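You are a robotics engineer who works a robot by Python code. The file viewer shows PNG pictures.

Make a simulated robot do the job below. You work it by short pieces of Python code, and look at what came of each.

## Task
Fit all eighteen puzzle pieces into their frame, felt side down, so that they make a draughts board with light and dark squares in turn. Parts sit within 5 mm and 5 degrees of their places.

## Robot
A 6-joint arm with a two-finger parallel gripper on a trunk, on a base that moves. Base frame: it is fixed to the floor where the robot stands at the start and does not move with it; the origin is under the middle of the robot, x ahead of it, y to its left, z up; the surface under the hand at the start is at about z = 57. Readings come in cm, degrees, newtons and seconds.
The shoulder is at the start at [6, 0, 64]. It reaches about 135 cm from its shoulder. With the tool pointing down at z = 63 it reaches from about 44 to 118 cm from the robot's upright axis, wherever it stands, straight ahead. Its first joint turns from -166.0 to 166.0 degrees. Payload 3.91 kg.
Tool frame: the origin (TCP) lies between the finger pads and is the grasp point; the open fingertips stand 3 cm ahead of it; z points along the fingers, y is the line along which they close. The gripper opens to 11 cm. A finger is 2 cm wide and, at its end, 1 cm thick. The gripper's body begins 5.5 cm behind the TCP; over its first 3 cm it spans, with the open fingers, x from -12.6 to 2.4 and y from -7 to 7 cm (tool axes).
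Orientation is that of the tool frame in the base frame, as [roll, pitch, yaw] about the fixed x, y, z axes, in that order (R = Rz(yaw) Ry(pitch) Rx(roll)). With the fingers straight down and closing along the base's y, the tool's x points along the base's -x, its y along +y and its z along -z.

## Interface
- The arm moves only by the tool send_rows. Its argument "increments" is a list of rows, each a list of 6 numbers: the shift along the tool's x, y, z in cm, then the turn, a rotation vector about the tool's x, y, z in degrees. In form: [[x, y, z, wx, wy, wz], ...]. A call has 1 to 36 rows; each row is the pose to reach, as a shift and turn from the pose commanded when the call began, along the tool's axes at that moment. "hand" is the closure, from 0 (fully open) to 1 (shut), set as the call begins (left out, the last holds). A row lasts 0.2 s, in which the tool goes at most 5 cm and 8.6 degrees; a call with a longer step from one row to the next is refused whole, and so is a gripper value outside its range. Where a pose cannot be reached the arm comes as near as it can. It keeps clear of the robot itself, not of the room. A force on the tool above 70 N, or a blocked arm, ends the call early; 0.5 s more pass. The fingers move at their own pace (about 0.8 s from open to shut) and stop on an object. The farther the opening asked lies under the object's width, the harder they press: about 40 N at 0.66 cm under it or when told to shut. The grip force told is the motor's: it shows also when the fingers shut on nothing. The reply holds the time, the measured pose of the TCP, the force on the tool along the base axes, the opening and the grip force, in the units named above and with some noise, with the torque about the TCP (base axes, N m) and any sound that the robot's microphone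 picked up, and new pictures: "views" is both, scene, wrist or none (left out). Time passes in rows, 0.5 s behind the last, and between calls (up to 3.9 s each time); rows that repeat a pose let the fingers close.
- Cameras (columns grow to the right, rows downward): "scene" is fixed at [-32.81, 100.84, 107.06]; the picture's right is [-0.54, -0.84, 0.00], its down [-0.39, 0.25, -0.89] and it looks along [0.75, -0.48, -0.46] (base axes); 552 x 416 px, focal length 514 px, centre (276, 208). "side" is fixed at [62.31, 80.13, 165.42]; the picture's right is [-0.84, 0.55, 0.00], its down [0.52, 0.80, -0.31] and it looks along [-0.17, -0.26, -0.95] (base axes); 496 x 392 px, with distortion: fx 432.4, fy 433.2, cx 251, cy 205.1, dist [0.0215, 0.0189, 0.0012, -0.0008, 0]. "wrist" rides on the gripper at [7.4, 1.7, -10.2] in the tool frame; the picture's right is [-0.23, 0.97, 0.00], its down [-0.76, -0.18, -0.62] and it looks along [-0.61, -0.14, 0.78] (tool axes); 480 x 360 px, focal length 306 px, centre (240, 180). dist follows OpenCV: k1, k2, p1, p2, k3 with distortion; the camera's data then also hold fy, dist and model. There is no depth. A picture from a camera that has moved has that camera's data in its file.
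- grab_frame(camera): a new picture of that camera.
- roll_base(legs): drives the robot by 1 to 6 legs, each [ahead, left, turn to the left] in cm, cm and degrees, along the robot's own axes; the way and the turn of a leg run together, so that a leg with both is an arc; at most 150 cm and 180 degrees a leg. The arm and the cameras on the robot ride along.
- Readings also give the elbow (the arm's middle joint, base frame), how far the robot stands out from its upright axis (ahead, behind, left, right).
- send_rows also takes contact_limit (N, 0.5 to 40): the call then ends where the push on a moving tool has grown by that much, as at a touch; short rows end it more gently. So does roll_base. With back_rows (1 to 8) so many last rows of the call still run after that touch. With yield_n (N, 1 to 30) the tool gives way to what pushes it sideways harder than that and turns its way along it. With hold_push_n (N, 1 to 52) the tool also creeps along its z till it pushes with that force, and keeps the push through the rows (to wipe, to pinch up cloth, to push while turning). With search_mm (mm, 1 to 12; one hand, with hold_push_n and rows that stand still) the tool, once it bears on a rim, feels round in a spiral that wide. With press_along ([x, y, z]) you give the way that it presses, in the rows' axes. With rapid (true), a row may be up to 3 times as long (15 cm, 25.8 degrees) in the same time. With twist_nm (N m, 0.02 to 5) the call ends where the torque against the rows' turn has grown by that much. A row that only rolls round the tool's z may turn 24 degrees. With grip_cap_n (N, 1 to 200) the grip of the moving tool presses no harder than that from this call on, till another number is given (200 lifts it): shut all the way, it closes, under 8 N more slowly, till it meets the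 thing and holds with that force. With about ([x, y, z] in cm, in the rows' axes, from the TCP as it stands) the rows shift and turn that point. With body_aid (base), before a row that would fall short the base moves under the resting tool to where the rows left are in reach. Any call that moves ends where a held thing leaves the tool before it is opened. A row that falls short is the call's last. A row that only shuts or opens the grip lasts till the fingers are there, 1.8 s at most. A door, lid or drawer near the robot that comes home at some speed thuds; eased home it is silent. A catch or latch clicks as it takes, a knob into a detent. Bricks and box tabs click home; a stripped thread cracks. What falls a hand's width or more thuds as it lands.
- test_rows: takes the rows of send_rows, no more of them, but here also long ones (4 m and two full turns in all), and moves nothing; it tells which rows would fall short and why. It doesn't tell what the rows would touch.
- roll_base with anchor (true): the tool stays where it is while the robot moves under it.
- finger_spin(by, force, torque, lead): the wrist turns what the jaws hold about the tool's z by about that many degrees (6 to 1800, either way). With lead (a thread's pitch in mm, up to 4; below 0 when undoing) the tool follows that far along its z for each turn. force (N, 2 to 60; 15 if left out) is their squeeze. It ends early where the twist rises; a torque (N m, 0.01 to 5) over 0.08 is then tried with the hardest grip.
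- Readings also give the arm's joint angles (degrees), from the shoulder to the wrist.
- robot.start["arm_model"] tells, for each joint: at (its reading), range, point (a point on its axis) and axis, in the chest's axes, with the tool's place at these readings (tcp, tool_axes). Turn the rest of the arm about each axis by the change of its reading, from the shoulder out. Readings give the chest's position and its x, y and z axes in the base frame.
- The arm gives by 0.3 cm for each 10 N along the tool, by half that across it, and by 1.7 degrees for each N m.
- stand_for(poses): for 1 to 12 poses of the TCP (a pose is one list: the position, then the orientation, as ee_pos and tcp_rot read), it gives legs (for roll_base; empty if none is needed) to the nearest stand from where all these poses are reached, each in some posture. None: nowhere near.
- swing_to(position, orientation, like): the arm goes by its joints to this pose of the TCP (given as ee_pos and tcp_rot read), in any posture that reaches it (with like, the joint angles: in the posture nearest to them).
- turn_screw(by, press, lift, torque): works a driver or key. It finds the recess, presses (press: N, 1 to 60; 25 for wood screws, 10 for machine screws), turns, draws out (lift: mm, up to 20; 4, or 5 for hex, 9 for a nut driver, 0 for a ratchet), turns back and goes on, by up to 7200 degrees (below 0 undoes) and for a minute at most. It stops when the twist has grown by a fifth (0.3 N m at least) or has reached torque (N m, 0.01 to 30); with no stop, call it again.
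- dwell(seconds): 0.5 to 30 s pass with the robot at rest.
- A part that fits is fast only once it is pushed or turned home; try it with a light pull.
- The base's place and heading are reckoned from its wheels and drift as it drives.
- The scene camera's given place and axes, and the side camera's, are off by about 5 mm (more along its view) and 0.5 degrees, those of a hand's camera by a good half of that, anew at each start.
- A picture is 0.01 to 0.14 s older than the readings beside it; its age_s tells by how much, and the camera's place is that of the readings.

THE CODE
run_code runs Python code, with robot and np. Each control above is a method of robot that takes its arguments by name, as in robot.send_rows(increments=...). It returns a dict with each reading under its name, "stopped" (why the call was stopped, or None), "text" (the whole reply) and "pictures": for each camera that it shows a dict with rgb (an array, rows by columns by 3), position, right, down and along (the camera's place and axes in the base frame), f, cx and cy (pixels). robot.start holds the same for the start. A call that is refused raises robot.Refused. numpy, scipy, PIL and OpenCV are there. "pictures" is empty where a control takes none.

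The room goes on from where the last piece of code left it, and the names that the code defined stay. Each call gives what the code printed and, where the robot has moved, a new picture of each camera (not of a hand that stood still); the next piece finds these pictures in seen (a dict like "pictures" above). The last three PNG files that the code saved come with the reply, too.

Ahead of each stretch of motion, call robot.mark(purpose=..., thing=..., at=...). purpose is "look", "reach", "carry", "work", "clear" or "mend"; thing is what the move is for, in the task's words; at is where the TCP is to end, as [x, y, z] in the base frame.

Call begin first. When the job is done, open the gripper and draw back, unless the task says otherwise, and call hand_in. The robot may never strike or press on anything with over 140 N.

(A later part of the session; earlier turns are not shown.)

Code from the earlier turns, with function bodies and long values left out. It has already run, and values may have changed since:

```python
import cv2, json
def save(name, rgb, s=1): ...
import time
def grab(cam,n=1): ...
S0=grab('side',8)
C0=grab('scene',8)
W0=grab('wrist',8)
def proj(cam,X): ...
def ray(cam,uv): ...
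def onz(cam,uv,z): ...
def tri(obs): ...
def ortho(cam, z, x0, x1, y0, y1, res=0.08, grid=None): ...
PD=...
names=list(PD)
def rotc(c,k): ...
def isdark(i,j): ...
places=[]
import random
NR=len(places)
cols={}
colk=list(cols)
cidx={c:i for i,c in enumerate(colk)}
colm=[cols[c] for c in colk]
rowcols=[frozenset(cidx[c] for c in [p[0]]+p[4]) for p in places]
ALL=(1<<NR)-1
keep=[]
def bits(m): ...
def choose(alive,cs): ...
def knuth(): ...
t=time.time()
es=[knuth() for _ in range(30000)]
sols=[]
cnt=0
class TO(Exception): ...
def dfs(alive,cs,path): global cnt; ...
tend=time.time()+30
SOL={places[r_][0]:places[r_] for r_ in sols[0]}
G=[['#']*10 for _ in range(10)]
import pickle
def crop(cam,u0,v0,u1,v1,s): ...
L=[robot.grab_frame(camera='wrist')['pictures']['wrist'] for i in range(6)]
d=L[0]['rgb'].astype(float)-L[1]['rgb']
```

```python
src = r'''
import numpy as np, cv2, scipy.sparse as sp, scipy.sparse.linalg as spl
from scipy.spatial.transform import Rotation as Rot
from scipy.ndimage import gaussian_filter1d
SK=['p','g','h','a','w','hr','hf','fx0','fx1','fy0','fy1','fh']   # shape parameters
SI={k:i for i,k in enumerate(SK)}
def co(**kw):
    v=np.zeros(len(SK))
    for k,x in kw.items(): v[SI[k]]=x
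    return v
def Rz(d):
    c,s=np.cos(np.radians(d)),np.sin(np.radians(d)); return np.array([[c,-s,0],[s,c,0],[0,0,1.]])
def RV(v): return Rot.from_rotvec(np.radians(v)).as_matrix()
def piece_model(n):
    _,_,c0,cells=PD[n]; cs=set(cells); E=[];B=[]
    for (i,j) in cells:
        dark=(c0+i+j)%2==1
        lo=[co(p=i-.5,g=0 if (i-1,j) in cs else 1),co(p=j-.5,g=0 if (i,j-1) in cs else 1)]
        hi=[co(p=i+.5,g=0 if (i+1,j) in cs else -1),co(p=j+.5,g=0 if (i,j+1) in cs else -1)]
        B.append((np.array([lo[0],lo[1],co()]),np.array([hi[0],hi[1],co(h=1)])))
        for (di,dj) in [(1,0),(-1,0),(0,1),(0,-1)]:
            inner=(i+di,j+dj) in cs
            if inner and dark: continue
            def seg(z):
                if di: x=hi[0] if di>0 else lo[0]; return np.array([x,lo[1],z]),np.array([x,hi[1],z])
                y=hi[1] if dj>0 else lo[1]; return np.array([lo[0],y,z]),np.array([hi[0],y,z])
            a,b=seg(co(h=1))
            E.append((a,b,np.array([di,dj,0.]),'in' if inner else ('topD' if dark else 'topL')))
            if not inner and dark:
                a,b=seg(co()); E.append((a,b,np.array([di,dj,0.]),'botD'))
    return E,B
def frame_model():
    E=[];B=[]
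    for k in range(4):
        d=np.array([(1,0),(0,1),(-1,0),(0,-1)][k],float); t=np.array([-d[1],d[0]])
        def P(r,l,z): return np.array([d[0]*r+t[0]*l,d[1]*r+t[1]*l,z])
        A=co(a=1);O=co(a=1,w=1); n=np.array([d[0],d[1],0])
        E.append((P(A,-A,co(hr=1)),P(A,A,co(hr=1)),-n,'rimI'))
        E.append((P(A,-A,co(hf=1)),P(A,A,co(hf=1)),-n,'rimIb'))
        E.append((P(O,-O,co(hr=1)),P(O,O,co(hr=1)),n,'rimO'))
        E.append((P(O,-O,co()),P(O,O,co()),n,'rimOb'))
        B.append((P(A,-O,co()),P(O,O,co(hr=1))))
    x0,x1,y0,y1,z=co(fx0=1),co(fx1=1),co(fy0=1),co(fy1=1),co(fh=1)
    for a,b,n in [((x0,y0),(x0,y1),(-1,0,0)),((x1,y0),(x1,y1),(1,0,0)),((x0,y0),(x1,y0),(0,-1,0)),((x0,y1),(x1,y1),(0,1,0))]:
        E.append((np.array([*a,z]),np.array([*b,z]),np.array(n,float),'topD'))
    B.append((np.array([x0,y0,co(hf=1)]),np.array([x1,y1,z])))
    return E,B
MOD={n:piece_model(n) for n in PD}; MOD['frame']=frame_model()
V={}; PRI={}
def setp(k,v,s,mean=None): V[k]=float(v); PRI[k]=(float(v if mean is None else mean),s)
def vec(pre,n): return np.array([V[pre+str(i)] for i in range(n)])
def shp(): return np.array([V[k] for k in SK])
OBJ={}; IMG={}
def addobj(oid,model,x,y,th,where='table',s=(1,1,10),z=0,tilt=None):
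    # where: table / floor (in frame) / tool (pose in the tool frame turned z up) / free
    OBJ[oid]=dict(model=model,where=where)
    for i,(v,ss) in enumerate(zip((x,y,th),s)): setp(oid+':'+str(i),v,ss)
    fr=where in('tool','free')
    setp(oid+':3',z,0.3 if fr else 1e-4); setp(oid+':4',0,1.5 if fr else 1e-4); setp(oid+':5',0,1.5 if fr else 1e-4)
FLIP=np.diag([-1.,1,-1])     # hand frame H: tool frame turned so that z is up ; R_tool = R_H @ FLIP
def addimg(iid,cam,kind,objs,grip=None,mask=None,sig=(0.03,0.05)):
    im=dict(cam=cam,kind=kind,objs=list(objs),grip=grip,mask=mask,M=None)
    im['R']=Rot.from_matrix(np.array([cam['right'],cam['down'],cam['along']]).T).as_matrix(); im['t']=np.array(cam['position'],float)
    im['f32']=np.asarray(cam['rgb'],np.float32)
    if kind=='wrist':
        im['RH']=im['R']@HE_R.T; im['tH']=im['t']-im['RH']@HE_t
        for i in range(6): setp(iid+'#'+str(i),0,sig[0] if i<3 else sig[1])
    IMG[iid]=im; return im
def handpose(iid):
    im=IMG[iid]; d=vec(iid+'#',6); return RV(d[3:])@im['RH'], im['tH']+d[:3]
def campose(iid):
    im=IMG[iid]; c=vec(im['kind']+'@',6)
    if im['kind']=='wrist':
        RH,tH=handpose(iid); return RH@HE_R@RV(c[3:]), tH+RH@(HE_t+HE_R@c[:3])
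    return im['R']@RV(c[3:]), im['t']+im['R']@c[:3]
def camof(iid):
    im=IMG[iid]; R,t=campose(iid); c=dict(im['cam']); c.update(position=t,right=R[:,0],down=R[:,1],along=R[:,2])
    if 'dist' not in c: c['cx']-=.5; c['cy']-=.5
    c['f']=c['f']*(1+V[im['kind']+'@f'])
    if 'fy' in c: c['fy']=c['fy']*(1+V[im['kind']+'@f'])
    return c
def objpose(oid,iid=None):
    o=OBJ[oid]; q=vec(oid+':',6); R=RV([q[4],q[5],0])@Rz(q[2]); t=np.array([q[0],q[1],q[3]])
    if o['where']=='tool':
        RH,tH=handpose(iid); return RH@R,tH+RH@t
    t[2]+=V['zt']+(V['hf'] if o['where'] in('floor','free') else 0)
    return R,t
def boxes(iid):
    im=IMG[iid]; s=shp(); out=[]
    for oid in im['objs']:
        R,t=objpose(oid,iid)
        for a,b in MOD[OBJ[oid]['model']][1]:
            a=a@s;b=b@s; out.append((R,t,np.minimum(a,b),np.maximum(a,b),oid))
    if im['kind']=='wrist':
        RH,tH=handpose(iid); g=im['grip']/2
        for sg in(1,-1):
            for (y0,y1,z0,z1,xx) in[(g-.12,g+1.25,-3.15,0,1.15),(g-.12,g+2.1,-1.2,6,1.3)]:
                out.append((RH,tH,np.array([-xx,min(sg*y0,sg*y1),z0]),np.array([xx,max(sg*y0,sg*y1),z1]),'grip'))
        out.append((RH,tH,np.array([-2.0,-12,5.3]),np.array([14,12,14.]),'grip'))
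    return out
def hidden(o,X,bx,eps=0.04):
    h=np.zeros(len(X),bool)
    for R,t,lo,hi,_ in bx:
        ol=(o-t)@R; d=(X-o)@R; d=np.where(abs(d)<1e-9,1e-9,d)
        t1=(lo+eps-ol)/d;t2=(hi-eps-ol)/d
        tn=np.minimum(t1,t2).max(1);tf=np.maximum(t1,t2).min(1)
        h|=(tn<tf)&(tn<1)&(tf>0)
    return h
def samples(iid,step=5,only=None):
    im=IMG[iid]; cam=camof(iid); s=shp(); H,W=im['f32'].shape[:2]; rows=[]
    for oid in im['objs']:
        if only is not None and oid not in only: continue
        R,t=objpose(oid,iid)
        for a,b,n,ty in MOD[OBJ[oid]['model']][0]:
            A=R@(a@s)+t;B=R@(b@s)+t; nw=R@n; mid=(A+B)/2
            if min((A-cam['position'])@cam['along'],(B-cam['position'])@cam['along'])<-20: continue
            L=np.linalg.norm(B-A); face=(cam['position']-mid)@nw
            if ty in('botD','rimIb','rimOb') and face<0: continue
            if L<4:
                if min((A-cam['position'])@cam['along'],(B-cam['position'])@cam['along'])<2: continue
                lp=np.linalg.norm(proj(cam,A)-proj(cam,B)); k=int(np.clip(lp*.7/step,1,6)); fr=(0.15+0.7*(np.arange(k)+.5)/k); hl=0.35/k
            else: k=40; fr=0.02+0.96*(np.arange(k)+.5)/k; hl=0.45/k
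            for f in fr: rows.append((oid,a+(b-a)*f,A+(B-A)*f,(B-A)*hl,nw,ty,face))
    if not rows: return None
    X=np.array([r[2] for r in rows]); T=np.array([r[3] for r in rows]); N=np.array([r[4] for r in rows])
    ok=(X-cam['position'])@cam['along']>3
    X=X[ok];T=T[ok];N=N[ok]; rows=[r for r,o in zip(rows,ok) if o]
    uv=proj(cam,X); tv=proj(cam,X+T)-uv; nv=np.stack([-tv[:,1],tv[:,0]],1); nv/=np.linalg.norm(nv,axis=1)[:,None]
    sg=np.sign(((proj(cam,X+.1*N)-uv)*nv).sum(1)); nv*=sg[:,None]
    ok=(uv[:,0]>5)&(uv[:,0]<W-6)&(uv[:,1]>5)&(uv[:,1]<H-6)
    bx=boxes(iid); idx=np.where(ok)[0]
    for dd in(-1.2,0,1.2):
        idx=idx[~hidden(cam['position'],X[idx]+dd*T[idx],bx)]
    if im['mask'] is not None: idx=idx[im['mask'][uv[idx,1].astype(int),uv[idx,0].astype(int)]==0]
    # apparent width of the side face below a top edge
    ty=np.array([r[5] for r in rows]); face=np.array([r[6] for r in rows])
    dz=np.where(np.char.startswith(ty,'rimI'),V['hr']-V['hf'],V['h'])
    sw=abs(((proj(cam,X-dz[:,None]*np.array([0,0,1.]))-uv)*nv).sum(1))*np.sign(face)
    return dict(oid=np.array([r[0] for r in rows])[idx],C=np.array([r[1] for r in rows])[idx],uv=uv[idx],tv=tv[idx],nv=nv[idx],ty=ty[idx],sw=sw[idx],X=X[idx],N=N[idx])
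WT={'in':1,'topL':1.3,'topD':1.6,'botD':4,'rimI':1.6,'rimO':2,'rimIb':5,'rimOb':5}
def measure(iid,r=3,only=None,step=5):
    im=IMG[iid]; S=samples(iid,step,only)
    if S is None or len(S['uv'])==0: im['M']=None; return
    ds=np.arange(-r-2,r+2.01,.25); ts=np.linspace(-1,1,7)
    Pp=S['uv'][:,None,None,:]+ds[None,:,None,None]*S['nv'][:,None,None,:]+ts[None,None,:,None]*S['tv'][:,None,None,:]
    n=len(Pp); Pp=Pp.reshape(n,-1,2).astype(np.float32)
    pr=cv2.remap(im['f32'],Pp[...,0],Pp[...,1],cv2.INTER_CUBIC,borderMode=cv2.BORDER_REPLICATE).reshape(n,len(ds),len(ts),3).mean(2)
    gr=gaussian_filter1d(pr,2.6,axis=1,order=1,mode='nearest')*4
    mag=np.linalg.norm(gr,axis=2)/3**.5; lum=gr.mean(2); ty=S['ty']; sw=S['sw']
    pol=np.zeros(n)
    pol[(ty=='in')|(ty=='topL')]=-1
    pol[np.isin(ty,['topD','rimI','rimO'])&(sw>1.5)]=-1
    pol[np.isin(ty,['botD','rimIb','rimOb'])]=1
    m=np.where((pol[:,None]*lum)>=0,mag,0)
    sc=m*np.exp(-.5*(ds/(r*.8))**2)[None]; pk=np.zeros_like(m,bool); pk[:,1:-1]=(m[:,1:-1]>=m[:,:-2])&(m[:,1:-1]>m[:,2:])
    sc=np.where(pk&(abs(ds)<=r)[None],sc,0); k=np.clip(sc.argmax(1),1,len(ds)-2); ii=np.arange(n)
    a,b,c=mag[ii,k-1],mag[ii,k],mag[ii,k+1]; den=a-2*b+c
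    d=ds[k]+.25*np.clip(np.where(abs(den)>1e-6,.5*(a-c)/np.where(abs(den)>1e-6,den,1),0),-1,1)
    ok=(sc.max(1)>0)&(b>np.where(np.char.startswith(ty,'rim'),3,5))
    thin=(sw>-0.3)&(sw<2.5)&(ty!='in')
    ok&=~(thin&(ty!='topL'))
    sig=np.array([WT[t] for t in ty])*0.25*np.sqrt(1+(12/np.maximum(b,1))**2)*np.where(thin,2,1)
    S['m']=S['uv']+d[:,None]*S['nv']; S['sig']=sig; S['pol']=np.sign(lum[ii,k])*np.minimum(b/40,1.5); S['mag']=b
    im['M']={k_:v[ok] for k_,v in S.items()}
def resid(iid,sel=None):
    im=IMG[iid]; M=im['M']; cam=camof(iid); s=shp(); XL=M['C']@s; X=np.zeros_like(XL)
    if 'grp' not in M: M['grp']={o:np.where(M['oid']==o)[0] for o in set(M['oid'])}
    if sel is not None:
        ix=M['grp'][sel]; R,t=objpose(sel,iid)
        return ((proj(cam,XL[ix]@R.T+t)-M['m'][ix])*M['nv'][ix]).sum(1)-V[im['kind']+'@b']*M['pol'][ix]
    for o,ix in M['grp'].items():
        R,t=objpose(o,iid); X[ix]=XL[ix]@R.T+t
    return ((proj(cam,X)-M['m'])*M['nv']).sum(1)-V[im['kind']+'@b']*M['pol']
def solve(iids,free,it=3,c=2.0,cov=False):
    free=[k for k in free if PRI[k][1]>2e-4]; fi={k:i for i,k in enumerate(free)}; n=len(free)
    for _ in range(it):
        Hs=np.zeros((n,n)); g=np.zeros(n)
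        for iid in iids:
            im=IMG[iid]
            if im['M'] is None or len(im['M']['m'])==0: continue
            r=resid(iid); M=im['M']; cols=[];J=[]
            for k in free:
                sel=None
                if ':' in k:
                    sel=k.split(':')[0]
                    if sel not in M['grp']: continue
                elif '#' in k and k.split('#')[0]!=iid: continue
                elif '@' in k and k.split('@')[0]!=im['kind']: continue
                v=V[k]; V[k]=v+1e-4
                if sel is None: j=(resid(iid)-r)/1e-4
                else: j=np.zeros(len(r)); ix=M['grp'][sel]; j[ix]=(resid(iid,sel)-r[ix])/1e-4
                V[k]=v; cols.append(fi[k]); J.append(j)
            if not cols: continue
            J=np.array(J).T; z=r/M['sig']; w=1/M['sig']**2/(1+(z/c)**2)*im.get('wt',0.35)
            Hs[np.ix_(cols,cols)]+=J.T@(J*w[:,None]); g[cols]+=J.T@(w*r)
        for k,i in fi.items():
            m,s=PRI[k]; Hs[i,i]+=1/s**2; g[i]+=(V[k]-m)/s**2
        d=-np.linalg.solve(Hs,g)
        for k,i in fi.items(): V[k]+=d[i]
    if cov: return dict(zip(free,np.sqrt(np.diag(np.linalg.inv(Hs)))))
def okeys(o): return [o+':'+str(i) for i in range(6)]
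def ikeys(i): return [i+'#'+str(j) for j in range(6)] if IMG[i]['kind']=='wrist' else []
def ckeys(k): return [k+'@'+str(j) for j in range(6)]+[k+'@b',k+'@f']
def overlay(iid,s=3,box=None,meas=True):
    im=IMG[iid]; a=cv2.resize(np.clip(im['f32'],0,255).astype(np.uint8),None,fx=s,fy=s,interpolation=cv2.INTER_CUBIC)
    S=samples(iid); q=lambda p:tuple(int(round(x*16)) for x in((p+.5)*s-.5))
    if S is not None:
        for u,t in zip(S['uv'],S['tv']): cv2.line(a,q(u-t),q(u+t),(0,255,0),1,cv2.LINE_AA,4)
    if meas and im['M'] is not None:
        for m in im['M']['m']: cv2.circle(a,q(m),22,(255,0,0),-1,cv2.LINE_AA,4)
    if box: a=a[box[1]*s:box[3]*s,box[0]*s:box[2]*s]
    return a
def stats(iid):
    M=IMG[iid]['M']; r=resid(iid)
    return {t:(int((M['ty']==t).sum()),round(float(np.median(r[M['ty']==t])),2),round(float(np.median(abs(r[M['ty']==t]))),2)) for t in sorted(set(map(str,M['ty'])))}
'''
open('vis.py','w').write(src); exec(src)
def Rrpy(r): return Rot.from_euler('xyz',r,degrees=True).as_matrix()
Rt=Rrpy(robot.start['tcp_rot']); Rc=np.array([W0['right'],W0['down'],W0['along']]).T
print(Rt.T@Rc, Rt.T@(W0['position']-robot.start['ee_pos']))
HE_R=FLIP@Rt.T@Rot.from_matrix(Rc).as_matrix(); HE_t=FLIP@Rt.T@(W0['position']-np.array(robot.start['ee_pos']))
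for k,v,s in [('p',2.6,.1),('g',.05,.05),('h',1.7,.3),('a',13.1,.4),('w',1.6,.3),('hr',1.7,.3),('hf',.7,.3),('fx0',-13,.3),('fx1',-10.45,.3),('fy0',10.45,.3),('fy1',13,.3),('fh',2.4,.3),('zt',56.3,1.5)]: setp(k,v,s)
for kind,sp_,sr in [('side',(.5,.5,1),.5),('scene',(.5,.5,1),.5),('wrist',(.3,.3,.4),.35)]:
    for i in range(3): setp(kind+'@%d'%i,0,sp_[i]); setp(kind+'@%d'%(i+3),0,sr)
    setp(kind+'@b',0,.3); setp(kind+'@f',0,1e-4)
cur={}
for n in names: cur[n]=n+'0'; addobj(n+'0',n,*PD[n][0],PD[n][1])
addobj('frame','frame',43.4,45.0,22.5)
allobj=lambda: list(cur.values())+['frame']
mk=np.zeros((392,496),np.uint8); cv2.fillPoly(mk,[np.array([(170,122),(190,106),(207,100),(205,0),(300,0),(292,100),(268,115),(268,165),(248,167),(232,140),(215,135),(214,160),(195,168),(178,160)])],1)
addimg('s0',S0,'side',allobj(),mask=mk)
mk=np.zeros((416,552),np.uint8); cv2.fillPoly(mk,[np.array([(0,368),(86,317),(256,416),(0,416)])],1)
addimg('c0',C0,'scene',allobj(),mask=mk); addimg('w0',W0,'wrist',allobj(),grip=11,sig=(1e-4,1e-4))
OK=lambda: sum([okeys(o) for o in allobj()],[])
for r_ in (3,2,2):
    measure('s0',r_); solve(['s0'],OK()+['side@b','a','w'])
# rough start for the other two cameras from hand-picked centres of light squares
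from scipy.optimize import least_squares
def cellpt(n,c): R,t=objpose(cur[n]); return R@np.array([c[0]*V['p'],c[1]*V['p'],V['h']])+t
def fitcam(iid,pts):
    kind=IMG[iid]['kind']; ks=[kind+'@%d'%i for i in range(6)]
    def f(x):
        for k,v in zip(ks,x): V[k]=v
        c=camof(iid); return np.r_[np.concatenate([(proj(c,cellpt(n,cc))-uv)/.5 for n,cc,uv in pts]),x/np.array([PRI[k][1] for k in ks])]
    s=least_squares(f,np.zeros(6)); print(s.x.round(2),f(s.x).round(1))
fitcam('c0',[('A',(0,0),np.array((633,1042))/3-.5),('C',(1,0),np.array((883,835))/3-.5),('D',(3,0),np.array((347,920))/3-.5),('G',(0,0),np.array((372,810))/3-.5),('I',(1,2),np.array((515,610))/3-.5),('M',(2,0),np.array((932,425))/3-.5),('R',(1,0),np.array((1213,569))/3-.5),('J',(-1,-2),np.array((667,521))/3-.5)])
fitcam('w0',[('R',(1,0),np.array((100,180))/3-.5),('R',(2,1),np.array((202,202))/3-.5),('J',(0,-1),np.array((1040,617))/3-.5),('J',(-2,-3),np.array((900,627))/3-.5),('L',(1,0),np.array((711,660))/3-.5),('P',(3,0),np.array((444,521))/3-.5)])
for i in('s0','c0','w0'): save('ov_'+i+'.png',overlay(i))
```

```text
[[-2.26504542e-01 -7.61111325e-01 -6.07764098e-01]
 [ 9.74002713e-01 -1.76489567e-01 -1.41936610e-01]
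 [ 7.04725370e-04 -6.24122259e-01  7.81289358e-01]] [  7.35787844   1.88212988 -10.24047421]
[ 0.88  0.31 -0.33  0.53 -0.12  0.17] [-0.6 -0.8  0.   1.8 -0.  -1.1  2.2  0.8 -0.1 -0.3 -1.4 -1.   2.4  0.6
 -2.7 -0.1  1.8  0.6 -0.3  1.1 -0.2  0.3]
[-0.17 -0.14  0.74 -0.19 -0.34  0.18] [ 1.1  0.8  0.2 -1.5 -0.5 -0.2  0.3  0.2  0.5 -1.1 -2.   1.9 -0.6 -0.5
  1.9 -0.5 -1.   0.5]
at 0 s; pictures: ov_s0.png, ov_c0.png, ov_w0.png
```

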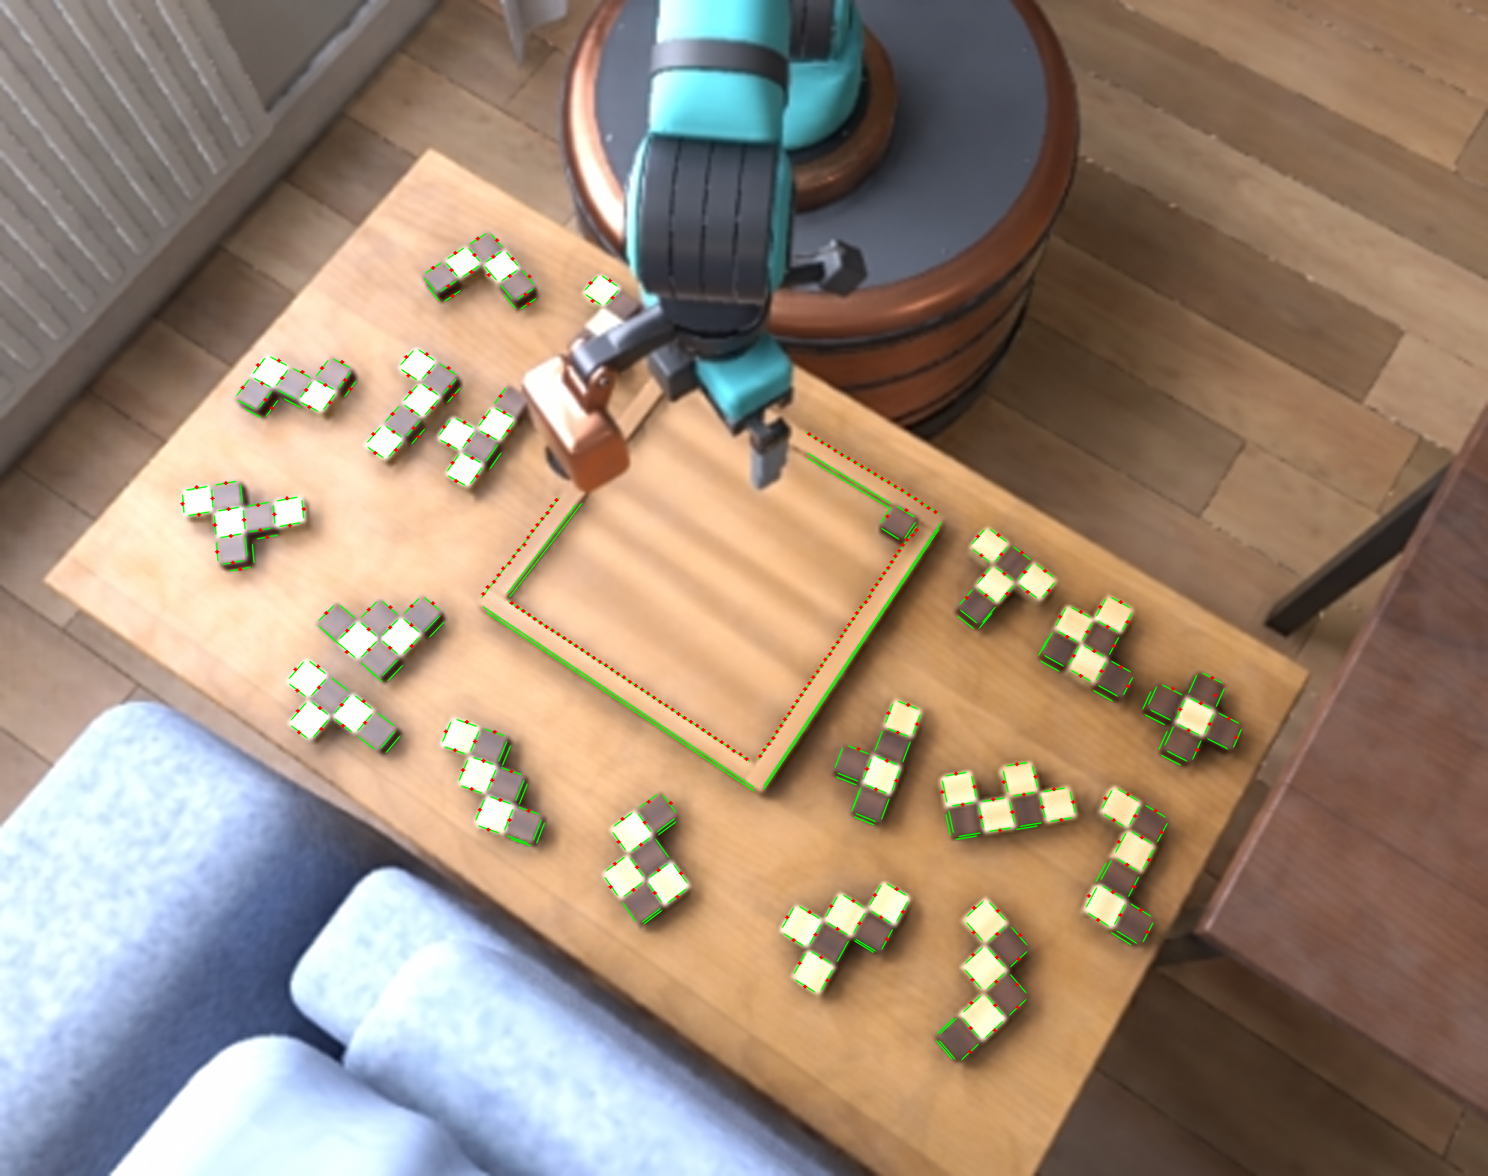

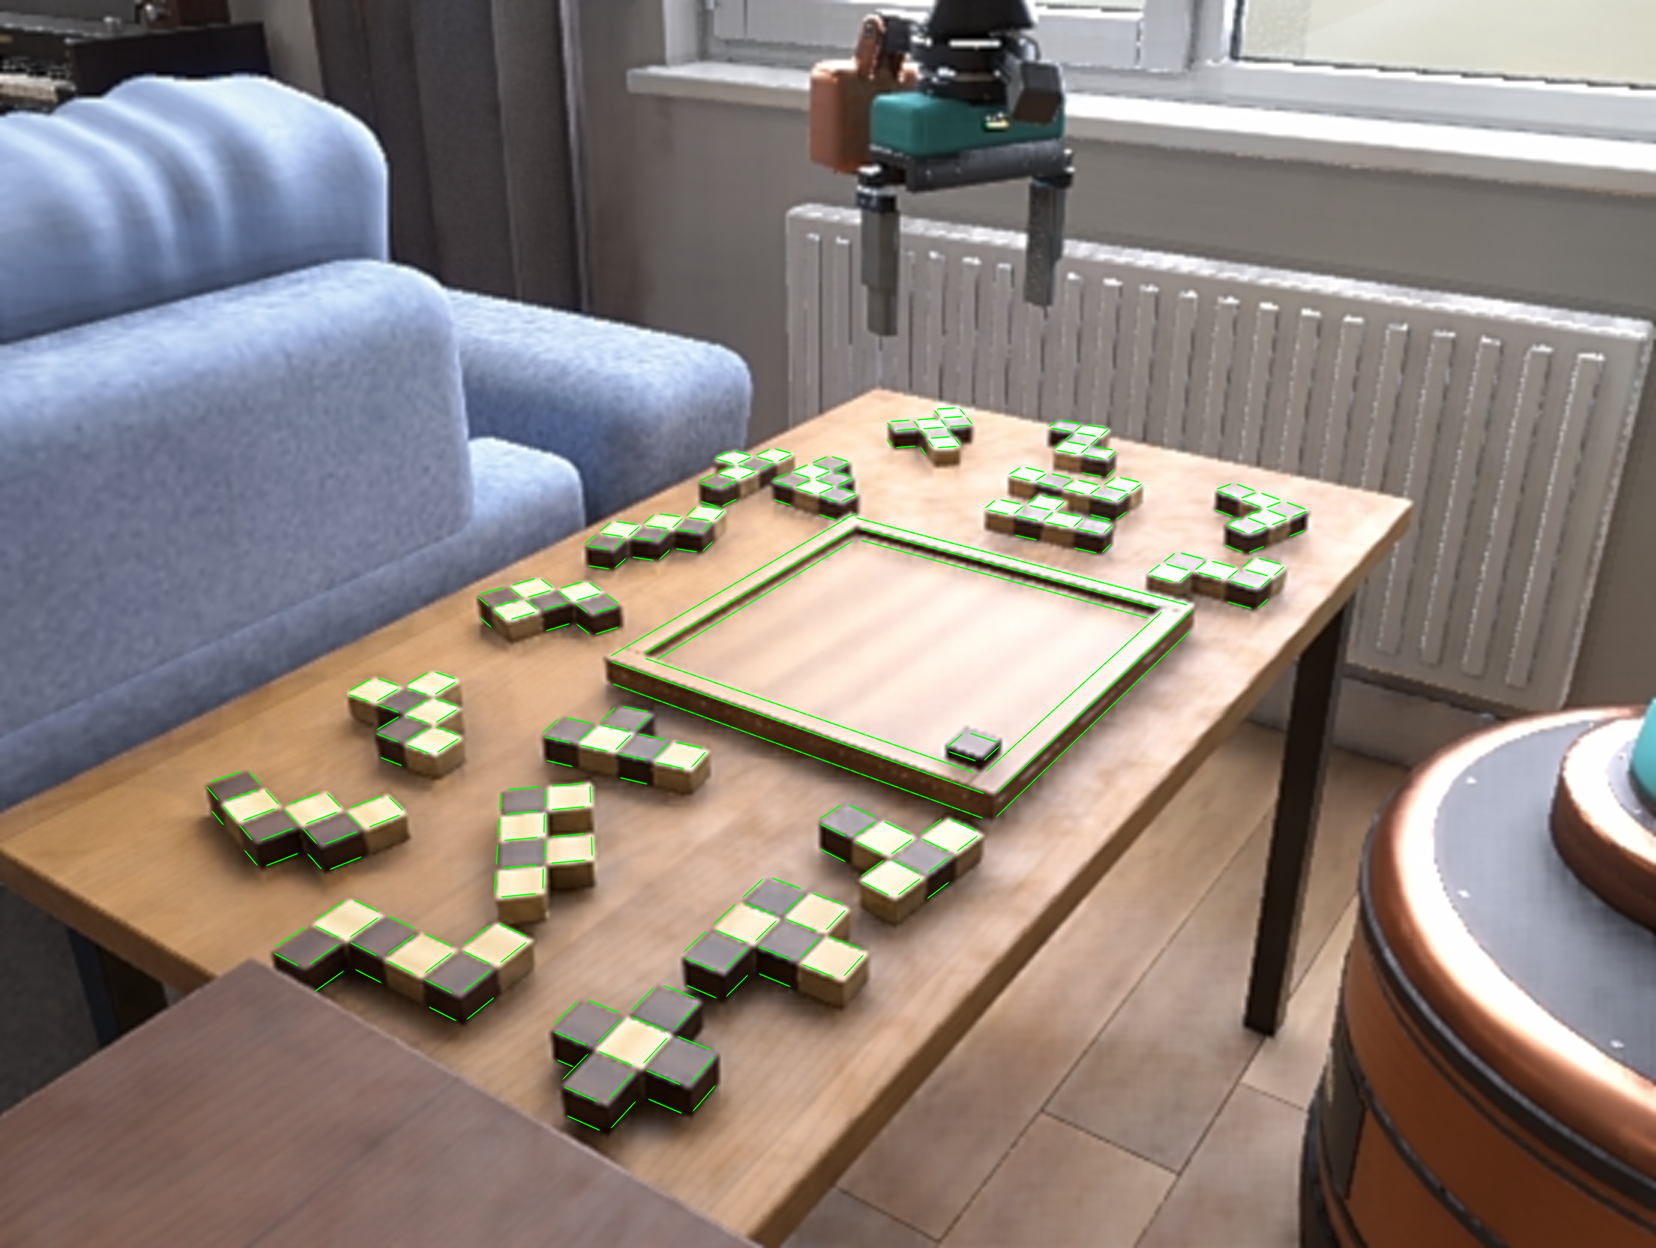

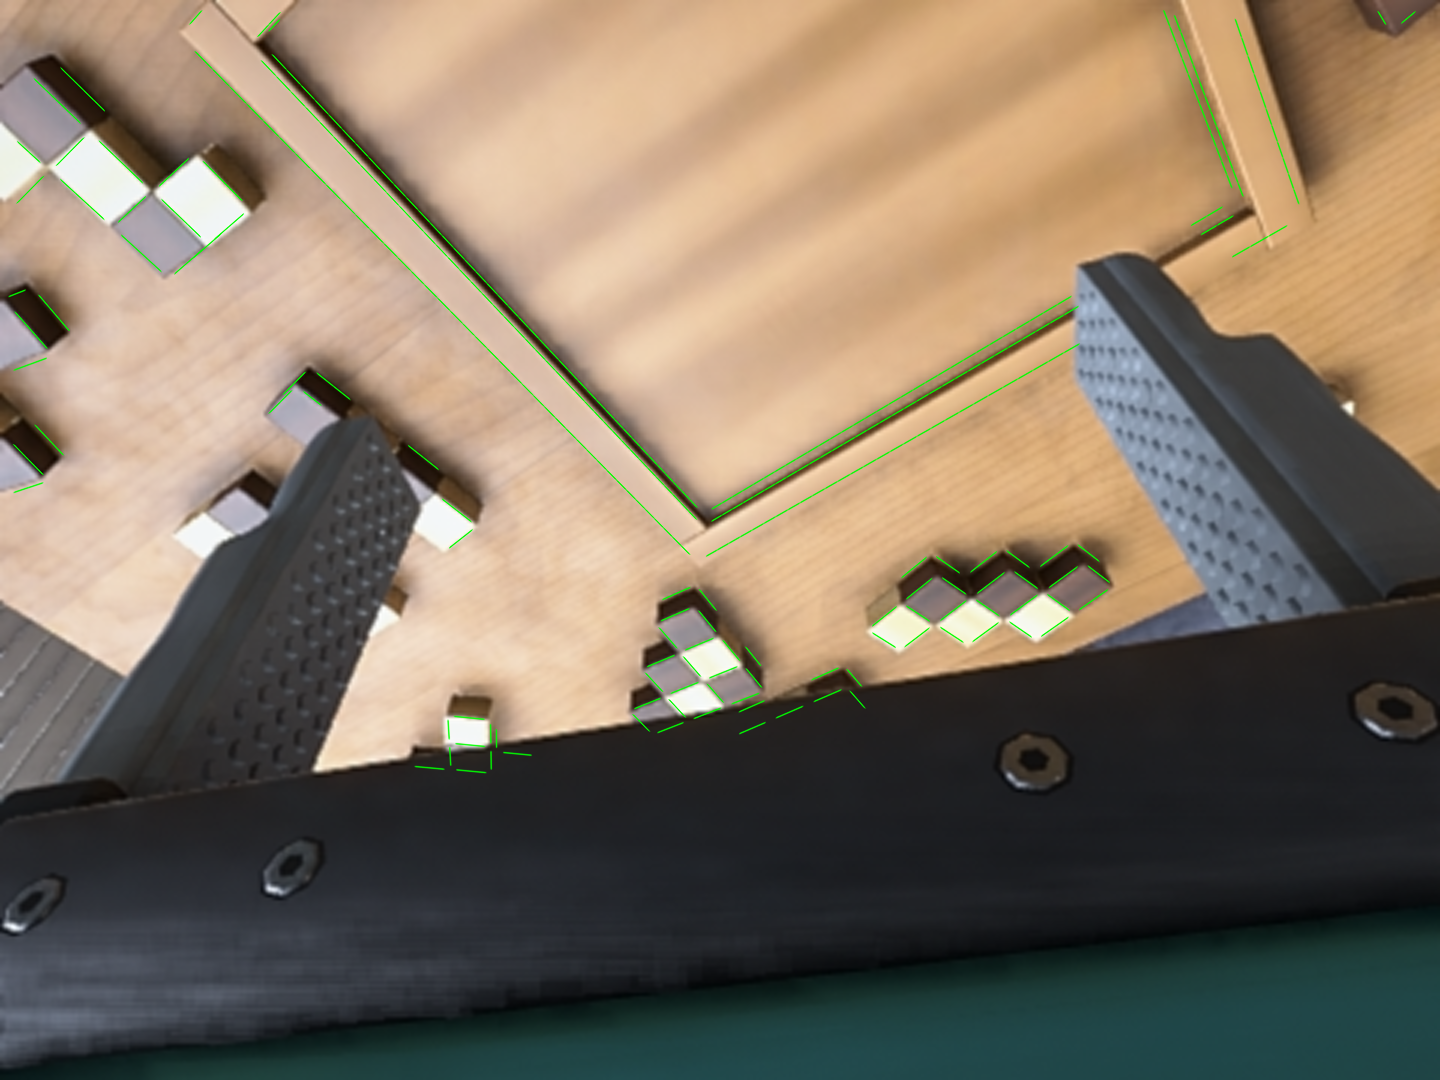

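```python
WMASK=np.zeros((360,480),np.uint8); cv2.fillPoly(WMASK,[np.array([(0,255),(45,255),(45,260),(455,196),(455,186),(480,186),(480,360),(0,360)])],1)
IMG['w0']['mask']=WMASK
GL=['p','g','h','a','w','hr','hf','fx0','fx1','fy0','fy1','fh','zt']
ALLC=ckeys('side')+ckeys('scene')+ckeys('wrist')
for r_ in (3,3,3,2,2,1.5):
    measure('s0',min(r_,2));measure('c0',min(r_,2));measure('w0',r_*1.7)
    sd=solve(['s0','c0','w0'],OK()+GL+ALLC,cov=True)
def show(keys,sd=None): print(', '.join('%s=%.3f'%(k,V[k])+('±%.3f'%sd[k] if sd and k in sd else '') for k in keys))
show(GL,sd); show(ALLC,sd); show(okeys('frame')[:3],sd)
for n in names: print(n,vec(cur[n]+':',3).round(2))
for i in('s0','c0','w0'): print(stats(i))
save('ov_w0.png',overlay('w0',4,(0,0,480,270))); save('ov_c0.png',overlay('c0',6,(170,150,420,330)))
```

```text
p=2.604±0.015, g=0.031±0.011, h=1.676±0.047, a=13.072±0.065, w=1.743±0.026, hr=1.934±0.051, hf=1.162±0.069, fx0=-12.970±0.134, fx1=-10.436±0.169, fy0=10.486±0.169, fy1=12.989±0.209, fh=2.820±0.128, zt=57.019±0.333
side@0=-0.213±0.309, side@1=-0.074±0.321, side@2=-0.482±0.480, side@3=-0.023±0.152, side@4=0.236±0.143, side@5=0.139±0.171, side@b=0.075±0.032, side@f=0.000, scene@0=0.266±0.308, scene@1=-0.174±0.289, scene@2=-0.630±0.473, scene@3=0.585±0.044, scene@4=0.043±0.160, scene@5=0.251±0.087, scene@b=0.071±0.028, scene@f=0.000, wrist@0=-0.337±0.184, wrist@1=0.021±0.212, wrist@2=0.395±0.266, wrist@3=-0.225±0.118, wrist@4=0.136±0.166, wrist@5=0.082±0.152, wrist@b=0.001±0.056, wrist@f=0.000
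frame:0=43.463±0.183, frame:1=45.203±0.176, frame:2=22.959±0.188
A [17.05 79.29 28.83]
B [21.74 70.63 25.38]
C [21.56 59.8  16.12]
D [25.94 84.26 24.51]
E [ 31.21  78.87 -23.68]
F [37.74 65.9  34.36]
G [41.84 83.15  6.85]
H [47.54 77.73 25.91]
I [59.36 61.26  3.26]
J [69.07 56.06 38.13]
K [75.42 42.48 20.6 ]
L [67.3  35.49 17.25]
M [ 72.44  20.64 -21.76]
N [62.81 10.68 28.26]
O [54.94 16.42 21.54]
P [50.56 22.02 27.27]
Q [44.48  6.59  5.73]
R [36.85 19.02 18.46]
{'botD': (8, -0.05, 0.05), 'in': (81, 0.01, 0.05), 'rimI': (80, 0.04, 0.07), 'rimO': (35, 0.05, 0.08), 'topD': (57, 0.11, 0.19), 'topL': (111, -0.05, 0.1)}
{'botD': (59, -0.1, 0.13), 'in': (100, 0.08, 0.16), 'rimI': (131, -0.04, 0.08), 'rimIb': (78, 0.04, 0.07), 'rimO': (142, -0.01, 0.12), 'rimOb': (73, 0.13, 0.37), 'topD': (136, 0.03, 0.12), 'topL': (125, -0.06, 0.12)}
{'botD': (25, 0.18, 0.27), 'in': (21, 0.01, 0.08), 'rimI': (57, 0.02, 0.03), 'rimIb': (53, 0.12, 0.14), 'rimO': (79, 0.05, 0.14), 'topD': (36, 0.0, 0.07), 'topL': (34, -0.06, 0.07)}
at 0 s; pictures: ov_w0.png, ov_c0.png
```

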